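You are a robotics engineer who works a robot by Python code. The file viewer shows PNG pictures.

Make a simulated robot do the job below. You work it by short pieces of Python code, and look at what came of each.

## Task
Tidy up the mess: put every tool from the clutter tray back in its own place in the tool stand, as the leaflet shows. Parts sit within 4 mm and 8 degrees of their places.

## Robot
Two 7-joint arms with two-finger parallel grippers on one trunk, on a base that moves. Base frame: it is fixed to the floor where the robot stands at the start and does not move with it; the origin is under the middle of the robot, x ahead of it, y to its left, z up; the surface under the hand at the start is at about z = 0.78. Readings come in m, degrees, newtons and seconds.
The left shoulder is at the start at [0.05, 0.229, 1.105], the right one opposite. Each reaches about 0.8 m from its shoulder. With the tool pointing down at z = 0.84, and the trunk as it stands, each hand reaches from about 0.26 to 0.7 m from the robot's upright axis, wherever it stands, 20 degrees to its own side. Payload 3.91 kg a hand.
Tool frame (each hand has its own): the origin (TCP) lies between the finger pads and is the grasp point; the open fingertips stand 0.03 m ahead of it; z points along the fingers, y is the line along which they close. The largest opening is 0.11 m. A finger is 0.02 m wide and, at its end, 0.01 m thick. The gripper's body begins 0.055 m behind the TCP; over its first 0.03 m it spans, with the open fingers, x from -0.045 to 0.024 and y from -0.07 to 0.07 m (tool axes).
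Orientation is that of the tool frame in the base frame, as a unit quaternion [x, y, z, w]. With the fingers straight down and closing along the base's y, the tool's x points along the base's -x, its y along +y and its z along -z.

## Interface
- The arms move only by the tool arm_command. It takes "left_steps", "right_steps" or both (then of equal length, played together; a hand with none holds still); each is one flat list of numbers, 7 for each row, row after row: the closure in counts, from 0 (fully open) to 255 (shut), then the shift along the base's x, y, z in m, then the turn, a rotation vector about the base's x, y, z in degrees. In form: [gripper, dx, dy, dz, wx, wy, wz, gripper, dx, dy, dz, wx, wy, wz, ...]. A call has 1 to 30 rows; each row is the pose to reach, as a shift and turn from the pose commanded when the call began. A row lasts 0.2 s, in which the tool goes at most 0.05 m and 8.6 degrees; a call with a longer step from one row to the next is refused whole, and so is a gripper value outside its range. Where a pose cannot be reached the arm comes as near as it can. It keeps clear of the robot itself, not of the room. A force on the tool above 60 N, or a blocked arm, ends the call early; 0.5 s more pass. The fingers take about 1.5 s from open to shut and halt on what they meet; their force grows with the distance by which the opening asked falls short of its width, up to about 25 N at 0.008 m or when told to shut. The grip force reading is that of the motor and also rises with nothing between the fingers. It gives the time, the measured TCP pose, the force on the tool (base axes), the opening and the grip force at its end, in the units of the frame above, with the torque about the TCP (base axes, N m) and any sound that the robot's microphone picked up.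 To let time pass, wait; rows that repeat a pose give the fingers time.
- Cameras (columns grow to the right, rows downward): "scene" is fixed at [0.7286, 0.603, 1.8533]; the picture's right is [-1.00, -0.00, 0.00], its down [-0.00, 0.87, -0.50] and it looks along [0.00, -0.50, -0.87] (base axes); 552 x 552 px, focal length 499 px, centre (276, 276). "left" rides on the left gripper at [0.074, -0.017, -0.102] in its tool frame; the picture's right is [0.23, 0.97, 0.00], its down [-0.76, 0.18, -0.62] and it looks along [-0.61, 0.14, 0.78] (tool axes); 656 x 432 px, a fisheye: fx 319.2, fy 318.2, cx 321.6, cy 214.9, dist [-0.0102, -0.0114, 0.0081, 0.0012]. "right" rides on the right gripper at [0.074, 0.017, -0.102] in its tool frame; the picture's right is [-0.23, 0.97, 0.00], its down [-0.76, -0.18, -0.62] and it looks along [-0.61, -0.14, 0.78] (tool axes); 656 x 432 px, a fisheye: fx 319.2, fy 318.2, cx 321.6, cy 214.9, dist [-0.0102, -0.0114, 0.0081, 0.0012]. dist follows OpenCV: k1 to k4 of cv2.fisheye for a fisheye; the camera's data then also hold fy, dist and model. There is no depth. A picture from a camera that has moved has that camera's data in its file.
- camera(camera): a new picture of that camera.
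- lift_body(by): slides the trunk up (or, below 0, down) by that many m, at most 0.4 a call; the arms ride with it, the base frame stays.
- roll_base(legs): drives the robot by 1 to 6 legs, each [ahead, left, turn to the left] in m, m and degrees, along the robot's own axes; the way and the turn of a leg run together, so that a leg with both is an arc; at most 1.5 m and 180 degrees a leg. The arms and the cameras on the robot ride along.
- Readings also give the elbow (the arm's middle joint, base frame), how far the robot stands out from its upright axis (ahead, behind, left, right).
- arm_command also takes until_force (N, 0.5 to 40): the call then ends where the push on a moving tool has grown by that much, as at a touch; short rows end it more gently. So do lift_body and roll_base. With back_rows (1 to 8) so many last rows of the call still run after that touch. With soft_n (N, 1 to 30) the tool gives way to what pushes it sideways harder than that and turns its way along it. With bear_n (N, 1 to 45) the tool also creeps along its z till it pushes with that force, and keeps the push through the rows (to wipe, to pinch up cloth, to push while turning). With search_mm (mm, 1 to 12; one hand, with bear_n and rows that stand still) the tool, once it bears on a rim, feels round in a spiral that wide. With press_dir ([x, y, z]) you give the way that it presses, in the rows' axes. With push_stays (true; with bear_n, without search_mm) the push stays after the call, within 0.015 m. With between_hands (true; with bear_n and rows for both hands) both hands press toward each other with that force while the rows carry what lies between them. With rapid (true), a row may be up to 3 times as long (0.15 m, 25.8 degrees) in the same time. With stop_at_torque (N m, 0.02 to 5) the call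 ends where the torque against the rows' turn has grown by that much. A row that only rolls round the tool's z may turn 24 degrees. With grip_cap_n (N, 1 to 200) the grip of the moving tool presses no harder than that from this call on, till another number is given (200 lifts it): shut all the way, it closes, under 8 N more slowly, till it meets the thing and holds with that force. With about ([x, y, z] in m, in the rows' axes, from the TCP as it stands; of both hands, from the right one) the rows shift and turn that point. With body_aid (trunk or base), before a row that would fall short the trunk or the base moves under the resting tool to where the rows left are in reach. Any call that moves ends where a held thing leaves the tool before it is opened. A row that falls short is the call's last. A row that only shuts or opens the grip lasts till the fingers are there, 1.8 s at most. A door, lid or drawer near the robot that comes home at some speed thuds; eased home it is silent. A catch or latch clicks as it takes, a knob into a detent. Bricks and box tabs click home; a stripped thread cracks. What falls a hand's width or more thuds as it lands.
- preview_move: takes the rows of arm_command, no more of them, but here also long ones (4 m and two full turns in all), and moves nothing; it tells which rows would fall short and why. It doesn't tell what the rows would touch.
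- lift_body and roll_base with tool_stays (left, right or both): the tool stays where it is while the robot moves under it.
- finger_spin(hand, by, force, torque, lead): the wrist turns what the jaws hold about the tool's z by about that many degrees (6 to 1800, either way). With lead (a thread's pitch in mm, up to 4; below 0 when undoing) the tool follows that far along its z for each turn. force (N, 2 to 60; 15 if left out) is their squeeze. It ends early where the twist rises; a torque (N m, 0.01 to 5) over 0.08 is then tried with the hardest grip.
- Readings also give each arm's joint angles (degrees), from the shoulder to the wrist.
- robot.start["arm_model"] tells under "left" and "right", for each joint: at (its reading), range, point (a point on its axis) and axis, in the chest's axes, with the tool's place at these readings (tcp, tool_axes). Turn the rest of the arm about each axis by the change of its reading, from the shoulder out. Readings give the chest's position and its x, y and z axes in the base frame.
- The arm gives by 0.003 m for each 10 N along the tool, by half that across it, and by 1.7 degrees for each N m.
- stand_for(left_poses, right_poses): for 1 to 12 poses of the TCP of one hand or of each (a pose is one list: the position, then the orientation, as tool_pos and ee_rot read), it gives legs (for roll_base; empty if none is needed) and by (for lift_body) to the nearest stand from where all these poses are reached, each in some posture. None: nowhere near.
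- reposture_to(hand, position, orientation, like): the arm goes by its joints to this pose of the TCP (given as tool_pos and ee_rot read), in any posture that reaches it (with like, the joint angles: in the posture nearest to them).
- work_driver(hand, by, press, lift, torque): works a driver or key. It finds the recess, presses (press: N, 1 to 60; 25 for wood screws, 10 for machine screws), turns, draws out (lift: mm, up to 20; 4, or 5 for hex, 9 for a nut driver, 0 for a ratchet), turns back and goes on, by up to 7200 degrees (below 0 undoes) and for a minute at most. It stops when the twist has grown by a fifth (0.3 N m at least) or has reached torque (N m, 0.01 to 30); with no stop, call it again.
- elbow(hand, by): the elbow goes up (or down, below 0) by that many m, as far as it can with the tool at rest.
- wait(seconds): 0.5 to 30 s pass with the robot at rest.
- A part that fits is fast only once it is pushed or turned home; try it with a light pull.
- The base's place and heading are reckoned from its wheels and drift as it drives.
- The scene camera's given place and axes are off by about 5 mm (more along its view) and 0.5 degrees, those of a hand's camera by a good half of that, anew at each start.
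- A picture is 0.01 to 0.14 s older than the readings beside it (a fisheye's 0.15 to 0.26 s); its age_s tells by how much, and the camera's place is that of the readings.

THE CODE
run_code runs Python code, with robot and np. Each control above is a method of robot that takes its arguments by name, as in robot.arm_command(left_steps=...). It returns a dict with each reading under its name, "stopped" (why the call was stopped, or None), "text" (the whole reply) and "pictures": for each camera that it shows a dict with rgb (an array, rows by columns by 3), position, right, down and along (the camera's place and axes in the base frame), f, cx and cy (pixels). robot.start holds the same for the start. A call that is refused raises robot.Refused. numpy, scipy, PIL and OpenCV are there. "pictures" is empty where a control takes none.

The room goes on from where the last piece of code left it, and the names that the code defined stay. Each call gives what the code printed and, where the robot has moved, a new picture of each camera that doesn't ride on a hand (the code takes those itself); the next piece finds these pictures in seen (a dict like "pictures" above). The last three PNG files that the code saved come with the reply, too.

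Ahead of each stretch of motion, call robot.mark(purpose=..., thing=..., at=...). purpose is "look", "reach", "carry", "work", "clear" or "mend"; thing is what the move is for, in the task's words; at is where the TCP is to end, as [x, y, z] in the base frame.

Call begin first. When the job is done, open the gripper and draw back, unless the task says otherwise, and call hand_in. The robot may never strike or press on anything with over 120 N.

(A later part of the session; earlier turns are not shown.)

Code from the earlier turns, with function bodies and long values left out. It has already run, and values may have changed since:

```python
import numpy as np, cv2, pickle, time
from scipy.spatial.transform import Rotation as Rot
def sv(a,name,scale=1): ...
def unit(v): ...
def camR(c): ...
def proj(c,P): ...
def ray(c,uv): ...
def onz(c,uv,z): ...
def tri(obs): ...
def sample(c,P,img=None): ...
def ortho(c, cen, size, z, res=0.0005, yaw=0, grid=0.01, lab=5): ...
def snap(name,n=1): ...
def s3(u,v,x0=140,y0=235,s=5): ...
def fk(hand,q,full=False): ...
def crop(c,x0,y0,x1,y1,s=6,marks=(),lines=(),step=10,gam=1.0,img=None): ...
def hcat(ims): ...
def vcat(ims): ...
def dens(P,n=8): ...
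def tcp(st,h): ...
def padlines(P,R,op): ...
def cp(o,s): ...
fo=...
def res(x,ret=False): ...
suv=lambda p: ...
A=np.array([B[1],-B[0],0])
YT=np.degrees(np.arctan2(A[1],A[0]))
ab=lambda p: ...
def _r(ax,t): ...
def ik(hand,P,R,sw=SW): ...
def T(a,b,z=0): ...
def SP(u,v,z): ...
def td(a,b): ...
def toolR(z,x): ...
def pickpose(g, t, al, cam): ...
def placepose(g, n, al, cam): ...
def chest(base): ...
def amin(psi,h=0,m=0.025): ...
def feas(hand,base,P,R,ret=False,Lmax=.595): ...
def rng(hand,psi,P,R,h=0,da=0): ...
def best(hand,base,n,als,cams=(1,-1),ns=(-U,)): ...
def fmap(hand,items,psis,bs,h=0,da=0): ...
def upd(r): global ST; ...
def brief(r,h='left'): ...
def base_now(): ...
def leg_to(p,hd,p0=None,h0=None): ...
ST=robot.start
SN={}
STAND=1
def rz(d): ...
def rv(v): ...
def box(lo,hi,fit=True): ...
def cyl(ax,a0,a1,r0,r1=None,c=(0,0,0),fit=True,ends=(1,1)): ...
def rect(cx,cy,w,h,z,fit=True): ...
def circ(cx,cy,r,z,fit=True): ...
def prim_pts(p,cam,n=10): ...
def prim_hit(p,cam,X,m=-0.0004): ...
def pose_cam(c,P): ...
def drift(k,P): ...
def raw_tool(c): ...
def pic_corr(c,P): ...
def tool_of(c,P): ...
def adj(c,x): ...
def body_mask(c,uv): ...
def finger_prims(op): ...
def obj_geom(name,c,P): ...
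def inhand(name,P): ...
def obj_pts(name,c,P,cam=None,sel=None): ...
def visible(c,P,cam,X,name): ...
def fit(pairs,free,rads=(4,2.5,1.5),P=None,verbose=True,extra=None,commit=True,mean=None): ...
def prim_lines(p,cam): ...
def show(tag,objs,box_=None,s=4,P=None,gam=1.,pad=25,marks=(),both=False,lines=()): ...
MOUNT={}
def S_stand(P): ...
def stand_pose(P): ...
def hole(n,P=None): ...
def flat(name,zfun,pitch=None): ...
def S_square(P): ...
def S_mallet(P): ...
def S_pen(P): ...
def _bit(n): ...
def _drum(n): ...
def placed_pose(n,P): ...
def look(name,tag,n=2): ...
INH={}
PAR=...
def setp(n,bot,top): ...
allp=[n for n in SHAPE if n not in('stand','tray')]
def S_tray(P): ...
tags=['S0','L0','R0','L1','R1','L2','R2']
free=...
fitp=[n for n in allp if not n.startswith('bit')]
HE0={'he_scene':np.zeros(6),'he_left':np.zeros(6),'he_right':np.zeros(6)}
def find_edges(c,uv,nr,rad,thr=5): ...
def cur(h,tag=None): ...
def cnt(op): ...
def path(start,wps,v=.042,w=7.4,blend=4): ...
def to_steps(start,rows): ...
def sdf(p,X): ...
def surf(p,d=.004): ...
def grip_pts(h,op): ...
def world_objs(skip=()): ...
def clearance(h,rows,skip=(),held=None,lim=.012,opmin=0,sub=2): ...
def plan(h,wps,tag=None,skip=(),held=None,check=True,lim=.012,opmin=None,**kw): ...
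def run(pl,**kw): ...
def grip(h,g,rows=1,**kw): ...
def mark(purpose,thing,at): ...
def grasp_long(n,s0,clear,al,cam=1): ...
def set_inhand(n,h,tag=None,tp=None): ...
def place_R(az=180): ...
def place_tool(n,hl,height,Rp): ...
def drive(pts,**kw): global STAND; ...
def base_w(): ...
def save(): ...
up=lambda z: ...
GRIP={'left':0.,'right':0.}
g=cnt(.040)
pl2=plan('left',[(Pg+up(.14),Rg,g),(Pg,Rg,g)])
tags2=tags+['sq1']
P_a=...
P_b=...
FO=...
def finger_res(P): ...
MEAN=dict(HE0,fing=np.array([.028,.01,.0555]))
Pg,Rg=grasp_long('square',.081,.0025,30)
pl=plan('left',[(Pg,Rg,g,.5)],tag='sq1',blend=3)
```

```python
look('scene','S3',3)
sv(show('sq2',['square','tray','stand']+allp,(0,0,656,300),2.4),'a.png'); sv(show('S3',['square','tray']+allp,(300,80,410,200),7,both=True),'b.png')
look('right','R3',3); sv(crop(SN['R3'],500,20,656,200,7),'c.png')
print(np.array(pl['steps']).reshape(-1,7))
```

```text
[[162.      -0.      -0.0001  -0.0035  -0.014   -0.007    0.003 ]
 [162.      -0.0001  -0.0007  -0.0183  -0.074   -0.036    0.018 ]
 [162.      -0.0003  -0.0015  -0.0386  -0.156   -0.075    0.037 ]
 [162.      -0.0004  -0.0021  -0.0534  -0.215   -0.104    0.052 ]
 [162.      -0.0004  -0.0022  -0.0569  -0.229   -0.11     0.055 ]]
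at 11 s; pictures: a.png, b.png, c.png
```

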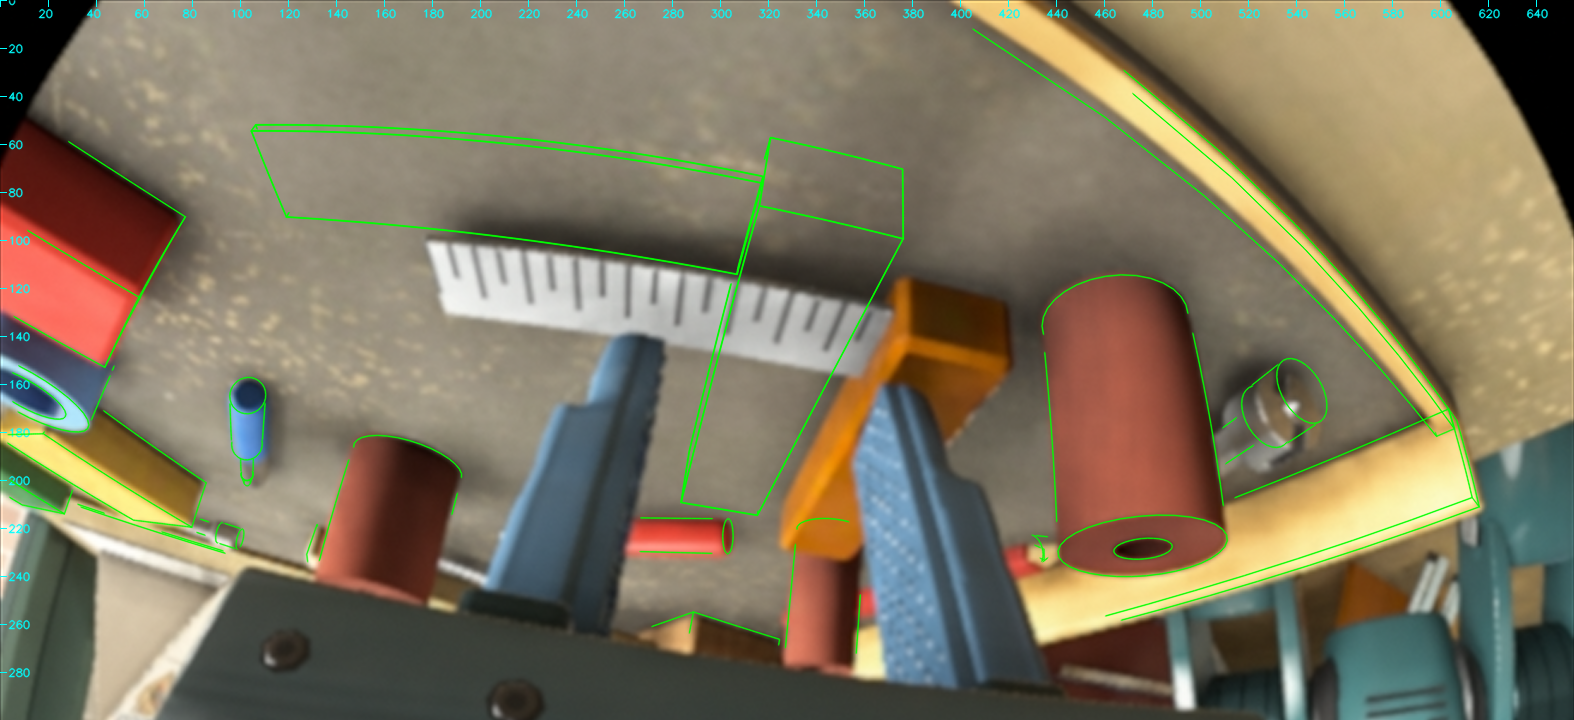

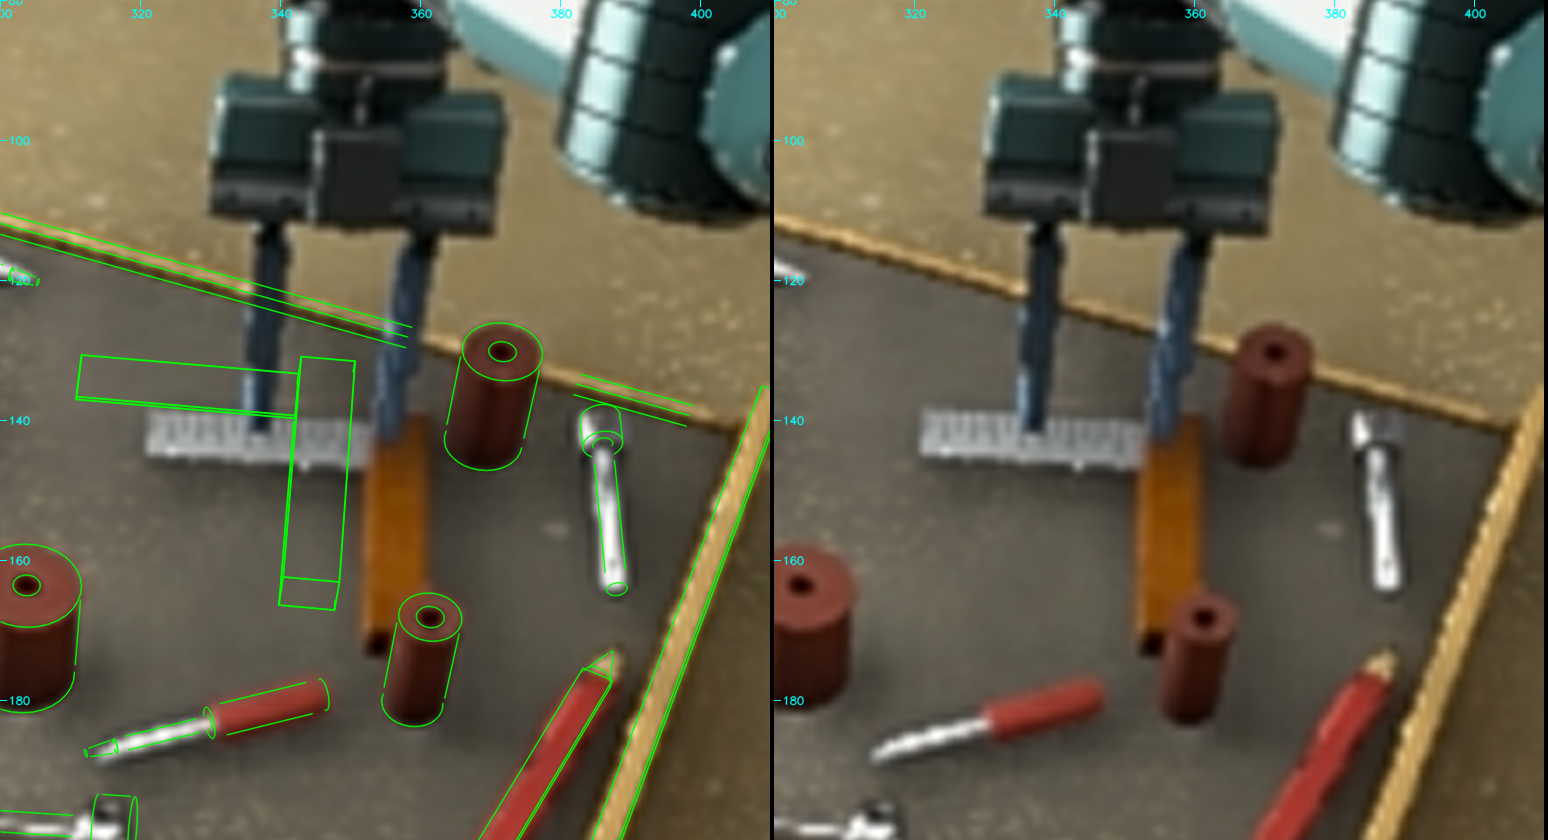

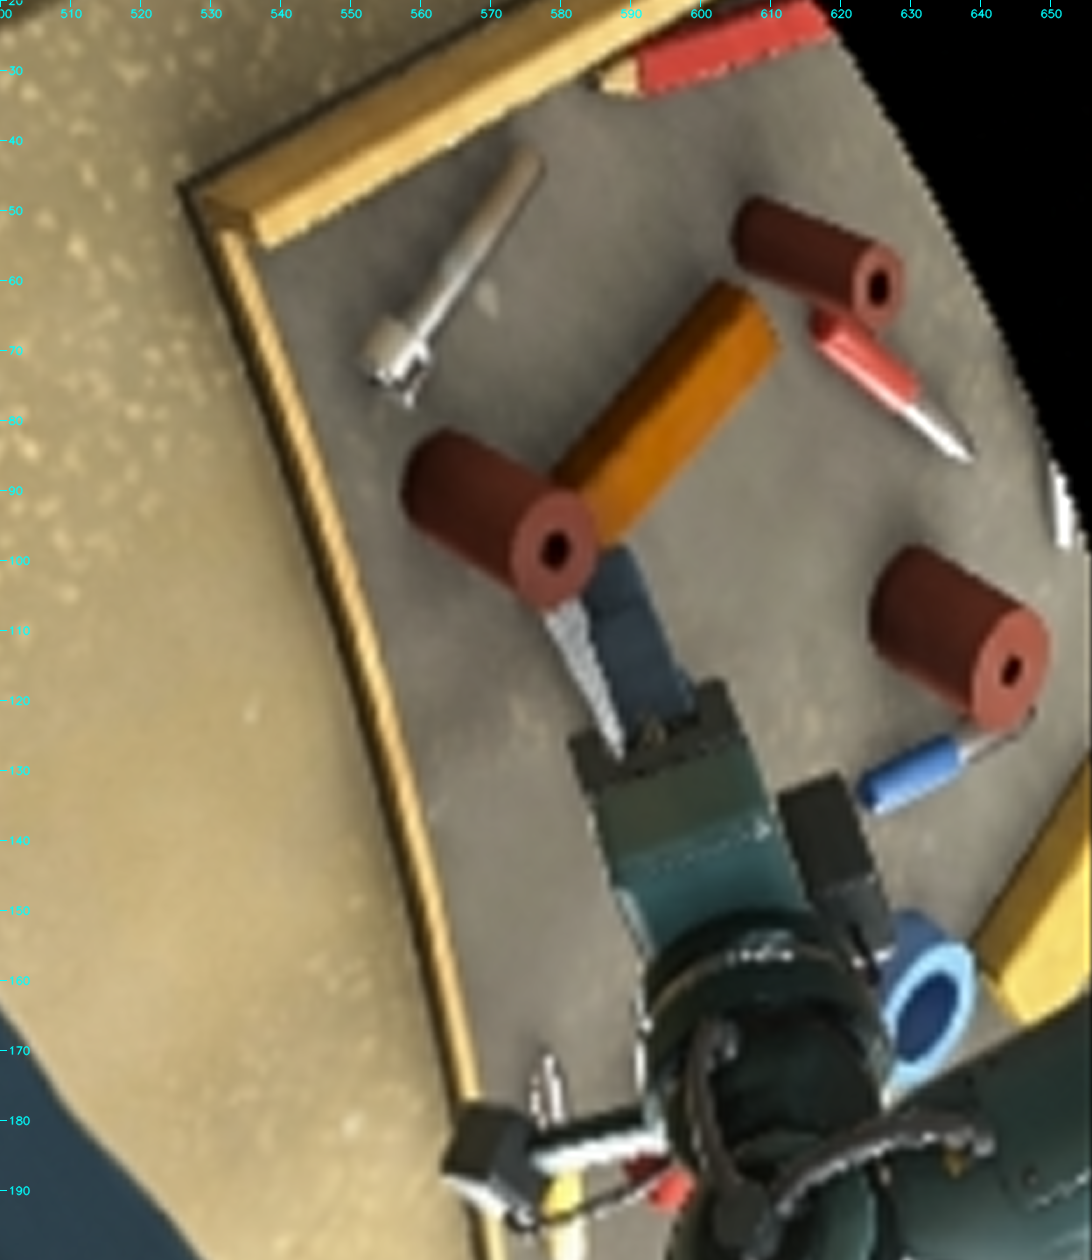

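```python
# pictures before the shift no longer show the square where it is
for tg in tags2: SN[tg]['where'].pop('square',None)
PAR['p_square']+= [-.026,.026,0.01]
fit([('S3','square')],{'p_square':[.01,.01,.05]},rads=(4,3,2))
fit([('sq2',n) for n in ['square','dS','dL','nR','red','nB','tray','dM']]+[('S3','square')],{'p_square':[.005,.005,.05],'e_sq2':[.002]*3+[.003]*3},rads=(8,5,3,2,1.5))
sv(show('sq2',['square','dM','dS','dL'],(100,50,560,300),3.2),'a.png')
Pg,Rg=grasp_long('square',.080,.0025,25); g=cnt(.036)
p0,R0_=cur('left','sq2'); print(p0,Pg)
pl=plan('left',[(p0+up(.035),R0_,GRIP['left'],.6),(Pg+up(.045),Rg,g,.6)],tag='sq2',blend=2)
clearance('left',[(Pg+up(.04),Rg,g),(Pg+up(.02),Rg,g),(Pg,Rg,g)])
```

```text
S3/square n120 0.27
  p_square [  527.   -318.5 -1650.8] +- [0.7 0.7 7.3]
sq2/square n101 0.59; sq2/dS n14 0.25; sq2/dL n21 0.51; sq2/nR n25 0.27; sq2/red n27 0.23; sq2/nB n47 0.63; sq2/tray n39 0.86; sq2/dM n58 0.17; S3/square n119 0.28
  p_square [  527.3  -317.6 -1649.6] +- [0.2 0.2 2.1]
  e_sq2 [-0.5  1.1  0.6 -3.3 -4.3  2.4] +- [0.1 0.1 0.1 1.3 0.9 0.9]
[ 0.5495 -0.4329  0.8376] [ 0.5208 -0.4001  0.8239]
clear: fing-square 6.8@1 (5 rows)
every row is in reach
clear: fing-floor 2.5@3, fing-dM 3.3@3, fing-square 6.8@3, fing-table 10.4@3 (3 rows)
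at 11 s; pictures: scene, a.png
```

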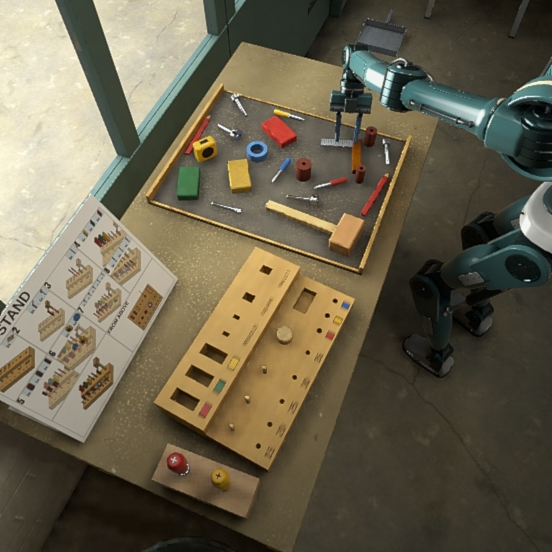

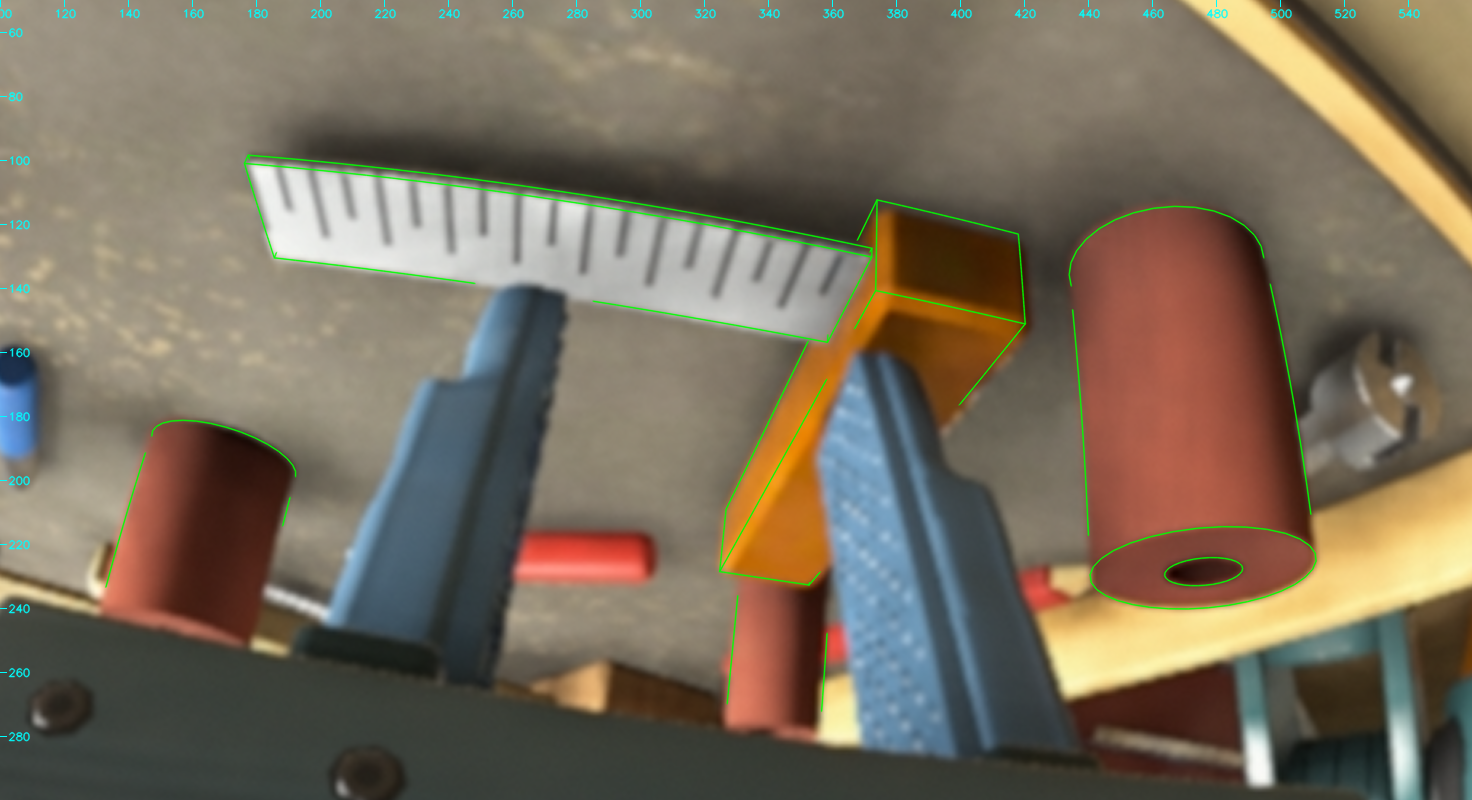

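```python
TIP=0.0285
old=pl2 if False else None
Pg,Rg=grasp_long('square',.078,.0025,24); g=cnt(.034)
clearance('left',[(Pg+up(.04),Rg,g),(Pg+up(.02),Rg,g),(Pg,Rg,g)])
def plan(h,wps,tag=None,skip=(),held=None,check=True,lim=.012,opmin=None,start=None,prev=True,**kw):
    s=tuple(start or cur(h,tag))[:2]+(GRIP[h],); rows=path(s,wps,**kw); st=to_steps(s,rows)
    if check:
        clearance(h,rows,skip,held,lim,ST[h+'_opening'] if (held and opmin is None) else (opmin or 0))
        if prev:
            a=np.array(st).reshape(-1,7); a=a if len(a)<=30 else a[np.round(np.linspace(0,len(a)-1,30)).astype(int)]
            print(robot.preview_move(**{h+'_steps':a.ravel().tolist()})['text'])
    return dict(h=h,rows=rows,steps=st,start=s)
s0=(p0-np.array([.0008,-.0028,.0137]),rv(-np.radians([.34,.65,-.13]))@R0_)
pl=plan('left',[(s0[0]+up(.045),s0[1],GRIP['left'],.6),(Pg+up(.04),Rg,g,.6)],start=s0,blend=2)
mark('mend','square',Pg); run(pl)
look('left','sq3',3); PAR['e_sq3']=PAR['e_sq1'].copy()
fit([('sq3',n) for n in ['dS','dL','nR','red','nB','tray','dM','mallet']],{'e_sq3':[.002]*3+[.003]*3},rads=(6,4,2,1.5))
sv(show('sq3',['square','dM','dS','dL'],(100,0,560,300),3.2),'a.png')
```

```text
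clear: fing-floor 2.5@3, fing-square 6.0@3, fing-dM 6.1@3, fing-table 10.4@3 (3 rows)
clear: fing-square -7.5@1, fing-floor 7.1@1, fing-dM 11.7@1 (6 rows)
every row is in reach
stop: None | pos [0.5238, -0.3956, 0.8626] F [0.1, -0.2, 0.3] T [0.02, -0.02, 0.0] open 0.0344 grip 0.0 q [84.8, 18.3, -114.6, 70.5, -84.0, 87.4, 3.9] elb [0.5368, -0.2014, 1.1685] chest [0.072, -0.1668, 1.2029]
   left joints allow a turn about the tool's z of : [170.0, -170.0]
  off target mm [ 0.6 -2.5 -1.8] deg [-0.16  0.01 -0.02]
sq3/dS n50 0.16; sq3/dL n58 0.15; sq3/nR n22 1.02; sq3/red n29 0.58; sq3/nB n48 0.71; sq3/tray n49 0.22; sq3/dM n58 0.15; sq3/mallet n27 0.30
  e_sq3 [ 2.1 -0.9 -1.6  1.5 -2.3 -3.6] +- [0.1 0.1 0.1 0.9 0.9 0.5]
at 12 s; pictures: scene, a.png
```

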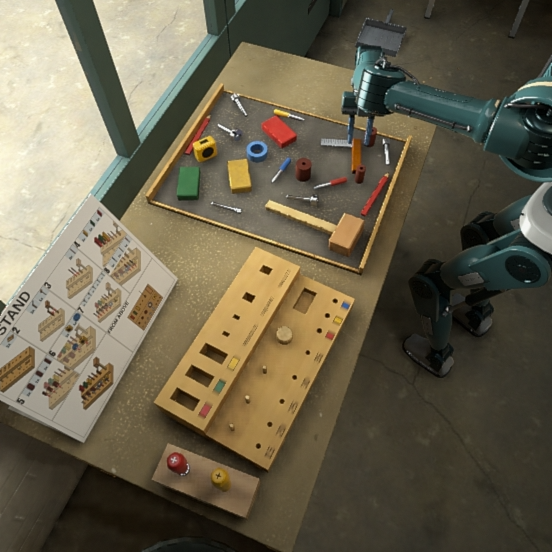

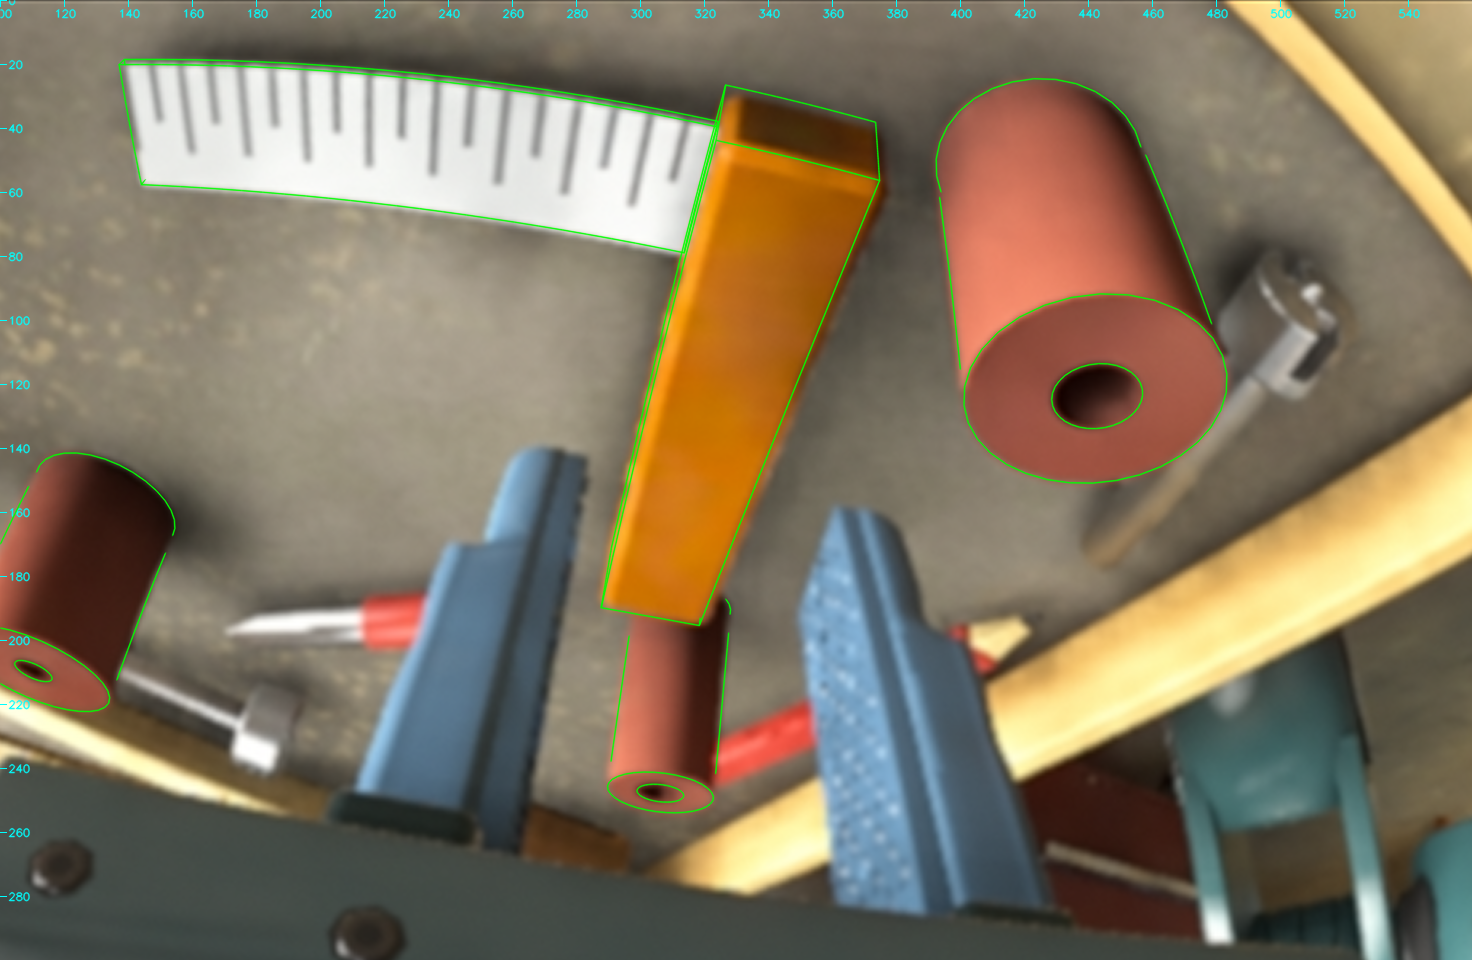

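```python
fit([('sq3',n) for n in ['square','dS','dL','nR','red','nB','tray','dM','mallet']],{'e_sq3':[.002]*3+[.003]*3,'p_square':[.003,.003,.03]},rads=(3,2,1.5))
Pg,Rg=grasp_long('square',.078,.003,24)
pl=plan('left',[(Pg,Rg,g,.4)],tag='sq3',blend=2,prev=False); print((Pg-pl['start'][0])*1e3)
mark('reach','square',Pg); r=run(pl,until_force=5)
look('left','sq4',2)
fit([('sq4',n) for n in ['square','dS','dL','nR','red','nB','tray','dM']],{'e_sq4':[.002]*3+[.003]*3},rads=(6,4,2,1.5))
print((Pg-cur('left','sq4')[0])*1e3)
if not r['stopped'] and np.linalg.norm(Pg-cur('left','sq4')[0])<.003:
    grip('left',255); look('left','sq5',3); PAR['e_sq5']=PAR['e_sq4'].copy()
    fit([('sq5',n) for n in ['dS','dL','nR','red','nB','tray','dM']],{'e_sq5':[.002]*3+[.003]*3},rads=(5,3,2,1.5))
    set_inhand('square','left','sq5'); SN['sq5']['where']['square']='left'; print(INH['square'])
    sv(show('sq5',['square','dM','dS','dL'],(60,50,560,300),3),'a.png')
```

```text
sq3/square n119 0.40; sq3/dS n50 0.17; sq3/dL n58 0.16; sq3/nR n22 1.02; sq3/red n30 0.58; sq3/nB n48 0.70; sq3/tray n48 0.23; sq3/dM n58 0.15; sq3/mallet n27 0.29
  e_sq3 [ 2.2 -0.9 -1.5  1.7 -2.  -3.5] +- [0.1 0.1 0.1 0.9 0.9 0.5]
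  p_square [  527.3  -317.7 -1648.3] +- [0.2 0.1 1.7]
clear: fing-floor 3.0@4, fing-square 5.6@3, fing-dM 6.1@4, fing-table 10.9@4 (4 rows)
[ -0.7155   3.3915 -37.6247]
stop: None | pos [0.5226, -0.3924, 0.8249] F [-0.3, -0.2, 0.0] T [-0.01, 0.02, -0.02] open 0.0344 grip 0.1 q [80.5, 16.6, -115.6, 66.2, -85.7, 84.4, 2.5] elb [0.5288, -0.2093, 1.146] chest [0.072, -0.1669, 1.2029]
   left joints allow a turn about the tool's z of : [170.0, -170.0]
  off target mm [-0.5  0.8  0. ] deg [ 0.01  0.16 -0.07]
sq4/square n104 0.62; sq4/dS n13 0.33; sq4/dL n27 0.19; sq4/nR n11 0.96; sq4/nB n43 0.62; sq4/tray n45 0.18; sq4/dM n54 0.22
  e_sq4 [ 0.3  2.1  0.3 -1.1 -1.   0. ] +- [0.1 0.1 0.1 1.1 0.9 0.5]
[ 1.0221 -1.9417 -0.6137]
stop: None | pos [0.5223, -0.3921, 0.8251] F [-0.4, 0.7, -0.2] T [0.01, -0.01, -0.02] open 0.0234 grip 25.5 q [80.5, 16.6, -115.6, 66.4, -85.7, 84.5, 2.6] elb [0.5264, -0.2069, 1.1464] chest [0.072, -0.1668, 1.2029]
   left_mean force : [0.18, 0.15, -0.16]
   right_mean force : [0.25, 0.24, -0.04]
   left joints allow a turn about the tool's z of : [170.0, -170.0]
sq5/dS n8 0.27; sq5/dL n28 0.16; sq5/nR n26 0.97; sq5/nB n42 0.59; sq5/tray n45 0.18; sq5/dM n56 0.21
  e_sq5 [ 0.5  1.8 -0.4  0.3 -1.1 -0.3] +- [0.1 0.1 0.1 1.4 1.1 0.5]
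(array([-0.0614,  0.    ,  0.0551]), array([[ 0.9129, -0.    , -0.4083],
       [-0.    , -1.    ,  0.    ],
       [-0.4083, -0.    , -0.9129]]), array([0.  , 0.  , 0.02]))
at 15 s; pictures: scene, a.png
```

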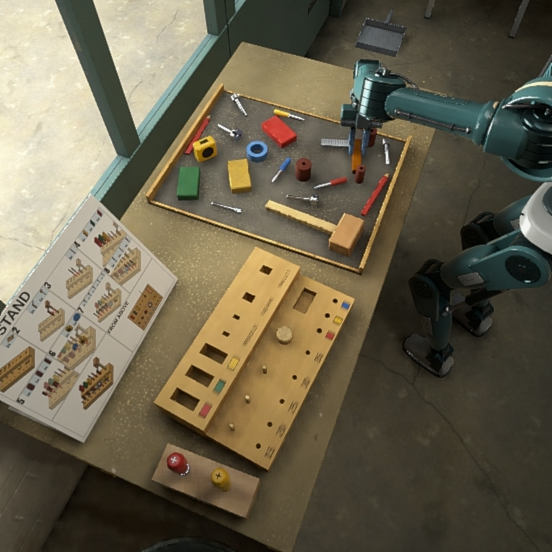

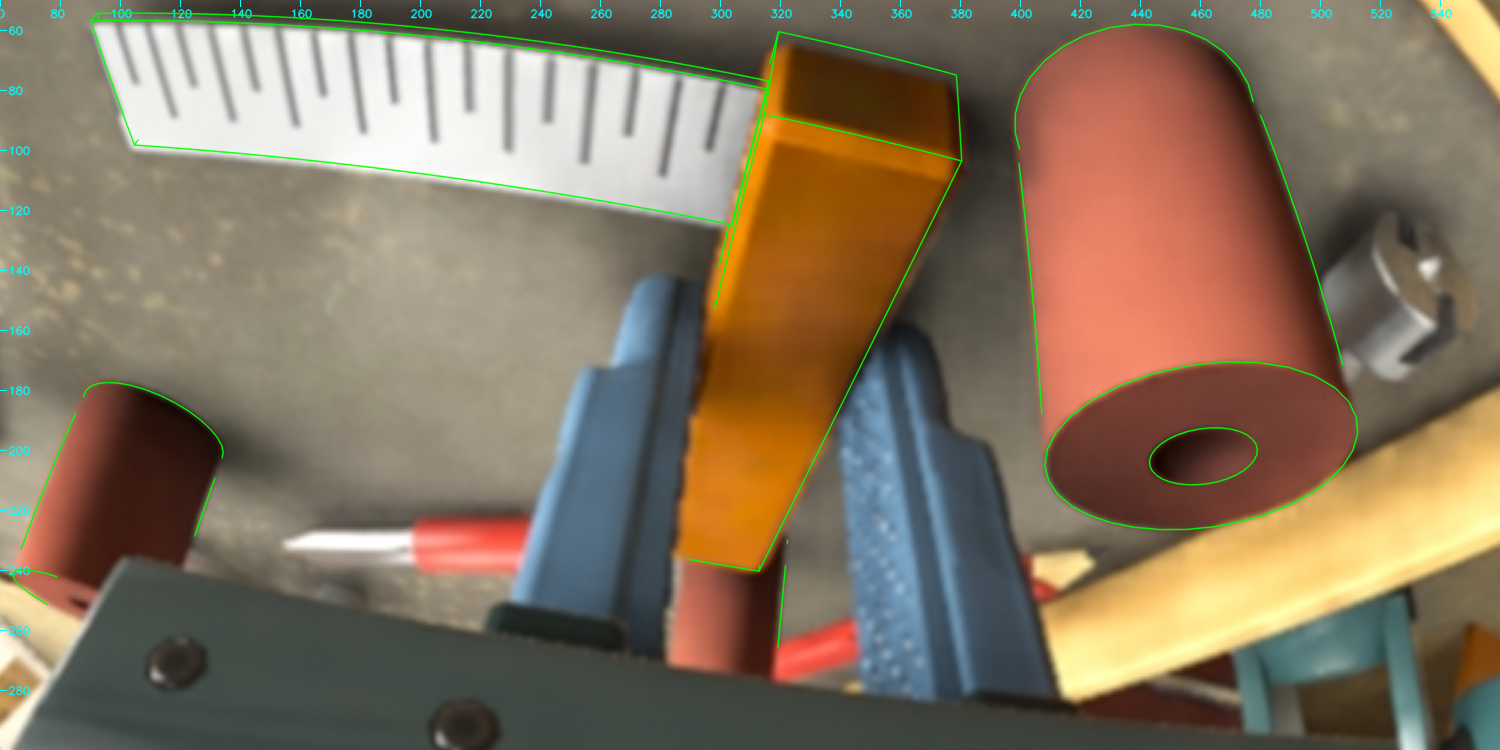

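```python
for tg in ['L0','L1','L2','sq1','sq2','sq3','sq4','sq5']:
    c=SN[tg]; p,R=raw_tool(c); p2,R2=tcp(c['st'],'left'); e=PAR.get('e_'+tg,np.zeros(6))
    print(tg,'tcp-cam',np.round((p2-p)*1e3,1),np.round(Rot.from_matrix(R2@R.T).as_rotvec()*1e3,1),' fit-cam',np.round(e*1e3,1))
Rp=place_R(180); Pp,Rpl=place_tool('square','square',0.0,Rp); print(Pp,Rpl)
for psi in (-15,-25):
  for b in (.1,.13,.16):
    base=(-.275,b,psi,.1); o=[feas('left',base,Pp+up(z),Rpl) for z in (-.04,.04)]
    o+=[feas('left',base,*grasp_long('mallet',.225,.008,al)) for al in (20,30)]+[feas('left',base,*grasp_long('penN',s,.001,25)) for s in (.07,.09)]
    print(psi,b,o)
```

```text
L0 tcp-cam [-0.1  1.  -0.3] [0.2 0.7 1.8]  fit-cam [-0.1 -0.4  0.2 -0.8 -0.1  0.2]
L1 tcp-cam [ 0.5 -1.  -0.6] [ 1.2  0.4 -0.3]  fit-cam [-0.2 -0.5  0.5  0.8 -0.3 -0.8]
L2 tcp-cam [-0.3  0.3  0.9] [-1.8  0.3 -1.5]  fit-cam [-1.4 -1.1  0.3 -0.8  0.1 -0.1]
sq1 tcp-cam [ 1.7  1.5 -0.3] [-3.9  0.2 -1.3]  fit-cam [ 1.7  2.  -0.1 -0.7  0.4  1.2]
sq2 tcp-cam [-0.4 -0.6  0.2] [-0.2 -0.1 -0.6]  fit-cam [-0.5  1.1  0.6 -3.3 -4.3  2.4]
sq3 tcp-cam [ 2.1  0.1 -1.4] [-2.2 -0.7 -1.4]  fit-cam [ 2.2 -0.9 -1.5  1.7 -2.  -3.5]
sq4 tcp-cam [ 0.8  1.  -0.3] [-1.5 -0.1  1. ]  fit-cam [ 0.3  2.1  0.3 -1.1 -1.   0. ]
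sq5 tcp-cam [ 0.9  1.  -0.4] [-1.1  0.   0. ]  fit-cam [ 0.5  1.8 -0.4  0.3 -1.1 -0.3]
[0.8143 0.123  0.9409] [[-0.1878 -0.888  -0.4198]
 [-0.3625  0.4599 -0.8106]
 [ 0.9129 -0.     -0.4083]]
-15 0.1 [16, 15, 17, 16, 10, 4]
-15 0.13 [17, 17, 17, 17, 0, 0]
-15 0.16 [19, 18, 17, 17, 0, 0]
-25 0.1 [15, 14, 17, 17, 10, 11]
-25 0.13 [16, 16, 17, 17, 11, 12]
-25 0.16 [17, 17, 17, 16, 11, 0]
at 15 s; pictures: none, as the robot has not moved
```

```python
m2=r'''
def settle_cam(c):
    if c['name']=='scene' or 'raw' in c: return
    h=c['name']; Rm,pm=MOUNT[h]; p,R=raw_tool(c); p2,R2=tcp(c['st'],h); c['raw']=(p,R)
    R3=rv(.4*Rot.from_matrix(R2@R.T).as_rotvec())@R; p3=.8*p2+.2*p; c['position']=p3+R3@pm; c['right'],c['down'],c['along']=(R3@Rm).T
    e=PAR.get('e_'+c['tag'])
    if e is not None: PAR['e_'+c['tag']]=np.r_[e[:3]-(p3-p),Rot.from_matrix(rv(e[3:])@R@R3.T).as_rotvec()]
_look0=globals().get('_look0',look)
def look(name,tag,n=2):
    c=_look0(name,tag,n); PAR.pop('e_'+tag,None); settle_cam(c); return c
def ahead(P,R,base):
    """the pose to take now so that a drive to base brings the tool to P,R"""
    b0=base_w(); c0,R0=chest(b0); c1,R1=chest(tuple(base[:3])+(b0[3],)); M=R0@R1.T; return c0+M@(P-c1),M@R
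def drive_rows(P,R,g,pts,n=8):
    b0=base_w(); c0,R0=chest(b0); out=[]; a=np.array(b0[:3])
    for q in pts:
        for t in (np.arange(n)+1)/n:
            c1,R1=chest(tuple(a+t*(np.array(q)-a))+(b0[3],)); M=R1@R0.T; out.append((c1+M@(P-c0),M@R,g))
        a=np.array(q)
    return out
def plan(h,wps,tag=None,skip=(),held=None,check=True,lim=.012,opmin=None,start=None,prev=True,**kw):
    s=tuple(start or cur(h,tag))[:2]+(GRIP[h],); rows=path(s,wps,**kw); st=to_steps(s,rows)
    if check:
        clearance(h,rows,skip,held,lim,ST[h+'_opening'] if (held and opmin is None) else (opmin or 0))
        if prev:
            a=np.array(st).reshape(-1,7); a=a if len(a)<=30 else a[np.round(np.linspace(0,len(a)-1,30)).astype(int)]
            print(robot.preview_move(**{h+'_steps':a.ravel().tolist()})['text'])
    return dict(h=h,rows=rows,steps=st,start=s)
ES=[.0008]*3+[.002]*3
'''
exec(m2); open('mov.py','a').write(m2)
for c in SN.values(): settle_cam(c)
Y=(-.275,.115,-25)
Ph,Rh=ahead(*place_tool('square','square',0.045,Rp),Y)
p0,R0_=cur('left','sq5')
Rm_=rv(.35*Rot.from_matrix(Rh@R0_.T).as_rotvec())@R0_
pl=plan('left',[(p0+up(.07),R0_,255,.6),(p0+.3*(Ph-p0)*[1,1,0]+up(.16),Rm_,255),(Ph,Rh,255)],tag='sq5',held='square')
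clearance('left',drive_rows(Ph,Rh,255,[Y]),held='square',opmin=.024,lim=.03)
print(ab(Ph),Ph[2])
```

```text
clear: held-floor 2.3@1, fing-floor 5.5@1, held-dS 6.8@4, held-dM 8.5@1, fing-dM 9.3@1, held-table 10.2@1 (19 rows)
every row is in reach
clear: all over 30 mm (8 rows)
[0.238 0.161] 0.9859200227998515
at 15 s; pictures: scene
```

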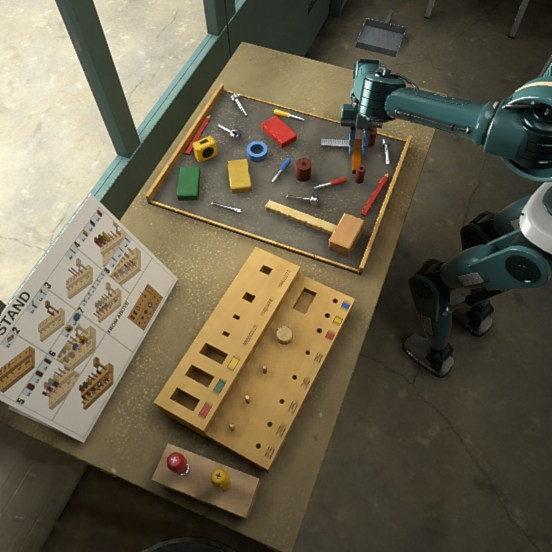

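```python
pl=plan('left',[(p0+up(.095)+A*.004,R0_,255,.6),(p0+.3*(Ph-p0)*[1,1,0]+up(.18),Rm_,255),(Ph,Rh,255)],tag='sq5',held='square',prev=False)
mark('carry','square',place_tool('square','square',-.04,Rp)[0])
r=run(pl)
look('left','sq6',2)
if not r['stopped']:
    drive([Y]); look('left','sq7',3); look('right','R4',2); look('scene','S4',2)
    sv(show('sq7',['stand','square'],(0,0,656,330),2.4),'a.png'); sv(SN['sq6']['rgb'],'b.png',2)
```

```text
clear: held-floor 2.3@1, fing-floor 5.5@1, held-dS 7.9@1, held-dM 8.6@1, fing-dM 9.3@1, held-table 10.2@1 (20 rows)
stop: None | pos [0.6903, -0.0897, 0.9853] F [-0.5, 0.6, -1.1] T [-0.01, 0.05, -0.01] open 0.0231 grip 25.0 q [78.0, 88.1, -106.3, 67.7, -12.4, 83.3, -115.4] elb [0.5138, 0.1508, 1.191] chest [0.072, -0.1668, 1.2029]
   left joints allow a turn about the tool's z of : [50.0, -290.0]
  off target mm [ 0.3 -1.2 -0.6] deg [ 0.15  0.3  -0.17]
legs [[-0.0695, 0.237, 0.39]]
stop stopped in leg 1: the robot was blocked (the scanner: something stands in the base's way); the commanded pose is now the measured one base (-0.294, 0.012, -25.5, 0.102) chest z 1.2051
   stops so far : 1
   stopped in leg 1 : the robot was blocked (the scanner: something stands in the base's way); the commanded pose is now the measured one
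at 25 s; pictures: scene, a.png, b.png
```

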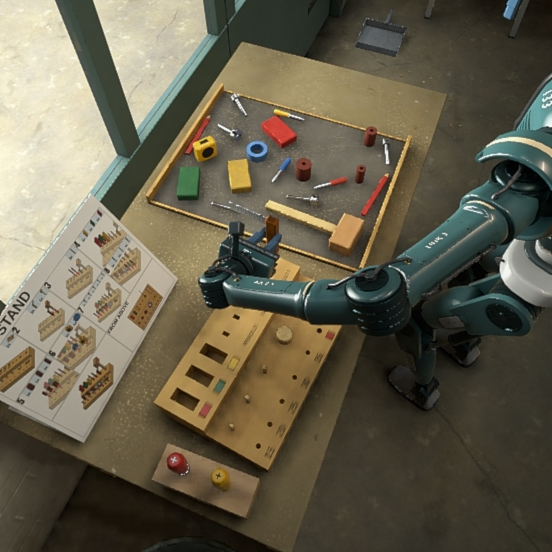

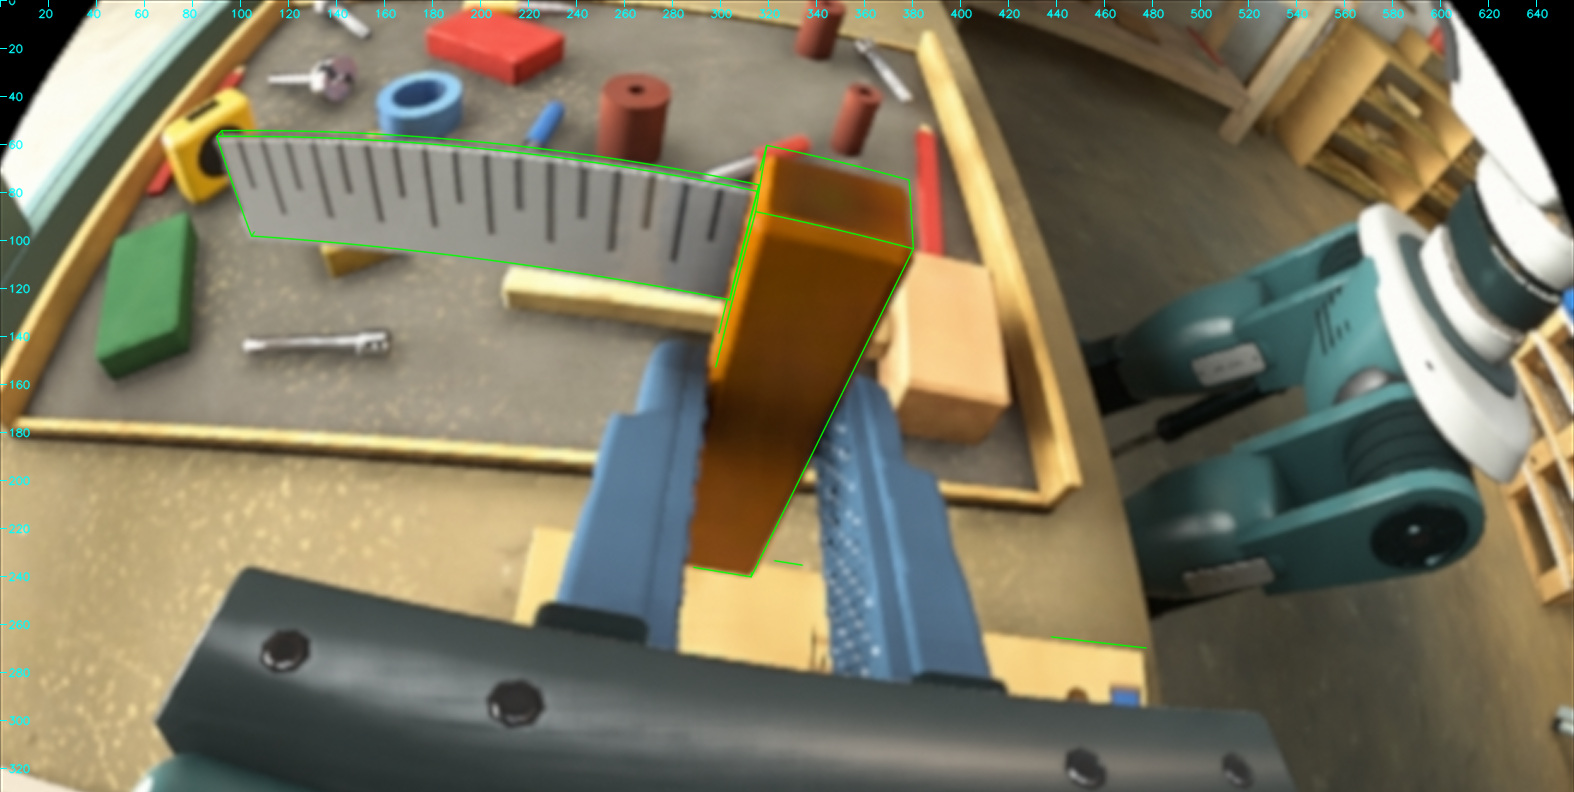

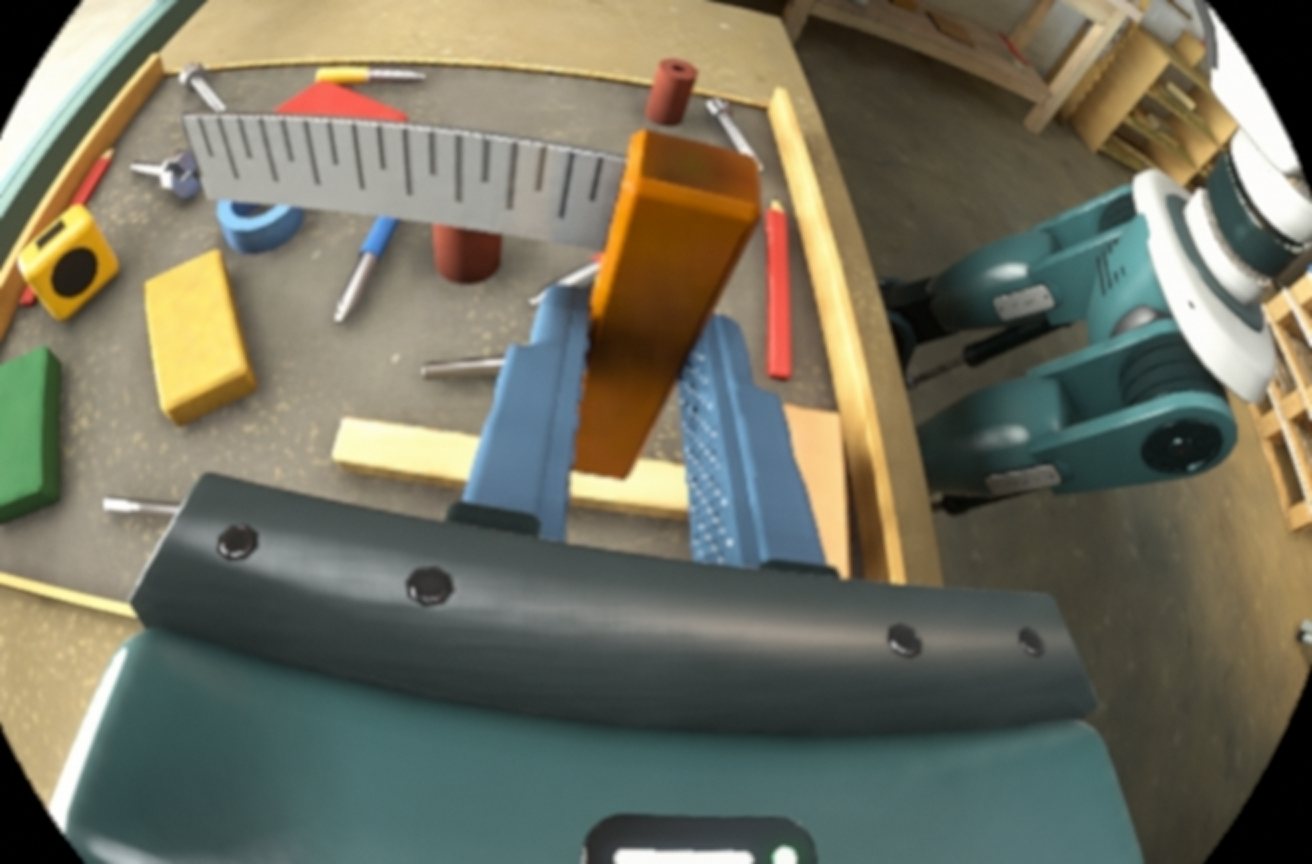

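```python
print(ST['text'])
objs=['stand','tray','mallet','grn','roll','dL','dS','dM','red','tape','penN']
fit([('sq6',n) for n in objs+['yel']],{'e_sq6':[.002]*3+[.003]*3},rads=(6,4,2,1.5))
fit([('sq7',n) for n in objs],{'D2':[.02,.02,.03]},rads=(10,6,4,2,1.5))
print(base_w())
cam=pose_cam(SN['R2'],PAR); print('foot of bench',ab(onz(cam,(709/2,75/2),0.0)),'top corner',ab(onz(cam,(779/2,178/2),.785)))
def sf(P,R,h='left'):
    dp,dR=drift(STAND,PAR); r=robot.stand_for(**{h+'_poses':[list(map(float,dR.T@(p-dp)))+list(map(float,Rot.from_matrix(dR.T@q).as_quat())) for p,q in zip(P,R)]})
    if r['legs'] is None: return None
    p,hd=base_now()
    for l in r['legs']:
        th=np.radians(l[2]); d=np.array([l[0],l[1],0.])
        if abs(th)>1e-5: d=_r('z',th/2)@d*np.sin(th/2)/(th/2)
        p=p+rz(hd)@d; hd+=l[2]
    return ab(dR@p+dp),round(hd+np.degrees(np.arctan2(dR[1,0],dR[0,0]))-YT,1),r['by'],r['legs']
Rd=toolR([0,0,-1],-A)
for a in (.40,.44,.48,.52,.56,.6):
    print(a,sf([T(a,0.1,.82)],[Rd]))
for n,s,al in (('grn',.075,45),('yel',.075,45),('penF',.11,30),('bitC',.06,25),('nY',.07,20)):
    P,R=grasp_long(n,s,.002,al); print(n,sf([P],[R]),sf([P],[R],'right'))
```

```text
time_s: 25.3
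left_tool_pos: [0.7616, 0.0371, 0.9853]
left_ee_rot: [-0.437, 0.714, -0.284, -0.467]
left_force: [0.2, -0.1, -0.6]
left_torque: [0.01, -0.02, 0.01]
left_opening: 0.0231
left_grip_force: 25.0
left_joint angles: [77.8, 88.0, -106.4, 67.5, -11.9, 83.4, -116.0]
left_elbow: [0.5854, 0.278, 1.1895]
right_tool_pos: [0.1711, -0.5255, 1.1714]
right_ee_rot: [0.39, 0.921, 0.001, -0.001]
right_force: [-0.4, -0.5, -0.1]
right_torque: [0.01, 0.01, -0.02]
right_opening: 0.1099
right_grip_force: 0.0
right_joint angles: [97.5, 68.5, -67.6, 114.0, 105.7, -115.4, 49.6]
right_elbow: [-0.0961, -0.5244, 1.2289]
trunk travel left (down, up): [-0.424, 0.079]
robot x, y, heading: [0.1395, -0.0418, -46.0]
stands out: [0.416, 0.295, 0.714, 0.578]
chest position: [0.1449, -0.0411, 1.2051]
chest axes: [[0.6967, -0.7174, -0.0001], [0.7174, 0.6967, -0.0001], [0.0001, 0.0, 1.0]]
stops so far: 1
stopped in leg 1: the robot was blocked (the scanner: something stands in the base's way); the commanded pose is now the measured one
sq6/tray n78 0.29; sq6/mallet n39 0.41; sq6/grn n50 0.26; sq6/roll n27 0.25; sq6/dL n16 0.23; sq6/dM n51 0.16; sq6/red n15 0.21; sq6/tape n70 0.76; sq6/penN n18 1.01; sq6/yel n76 0.31
  e_sq6 [-1.8 -2.9  2.3 -0.9 -1.   1.4] +- [0.4 0.3 0.3 1.1 0.9 0.7]
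sq7/stand n6 0.35; sq7/tray n102 0.40; sq7/mallet n80 0.31; sq7/grn n85 1.05; sq7/roll n49 0.44; sq7/dL n50 0.40; sq7/dS n52 0.41; sq7/dM n31 0.42; sq7/red n87 0.61; sq7/tape n71 0.56; sq7/penN n35 0.85
  D2 [-1.  -3.5 -7.2] +- [0.2 0.3 0.6]
(-0.295, 0.008, -25.3, 0.102)
foot of bench [ 0.008 -0.521] top corner [-0.004 -0.529]
0.4 (array([-0.327, -0.06 ]), np.float64(-55.3), -0.2, [[0.0, -0.075, 0.0], [0.0, 0.0, -30.0]])
0.44 (array([-0.327, -0.06 ]), np.float64(-55.3), -0.2, [[0.0, -0.075, 0.0], [0.0, 0.0, -30.0]])
0.48 (array([-0.331,  0.108]), np.float64(-85.3), -0.2, [[-0.075, 0.075, 0.0], [0.0, 0.0, -60.0]])
0.52 None
0.56 None
0.6 None
grn None None
yel (array([-0.295,  0.008]), np.float64(-25.3), -0.2, []) (array([-0.331,  0.108]), np.float64(64.7), -0.2, [[-0.075, 0.075, 0.0], [0.0, 0.0, 90.0]])
penF (array([ 0.295, -0.851]), np.float64(-25.3), -0.2, [[0.9, -0.525, 0.0]]) None
bitC (array([ 0.295, -0.851]), np.float64(-25.3), 0.0, [[0.9, -0.525, 0.0]]) None
nY (array([ 0.127, -0.855]), np.float64(-25.3), -0.1, [[0.75, -0.6, 0.0]]) None
at 25 s; pictures: scene
```

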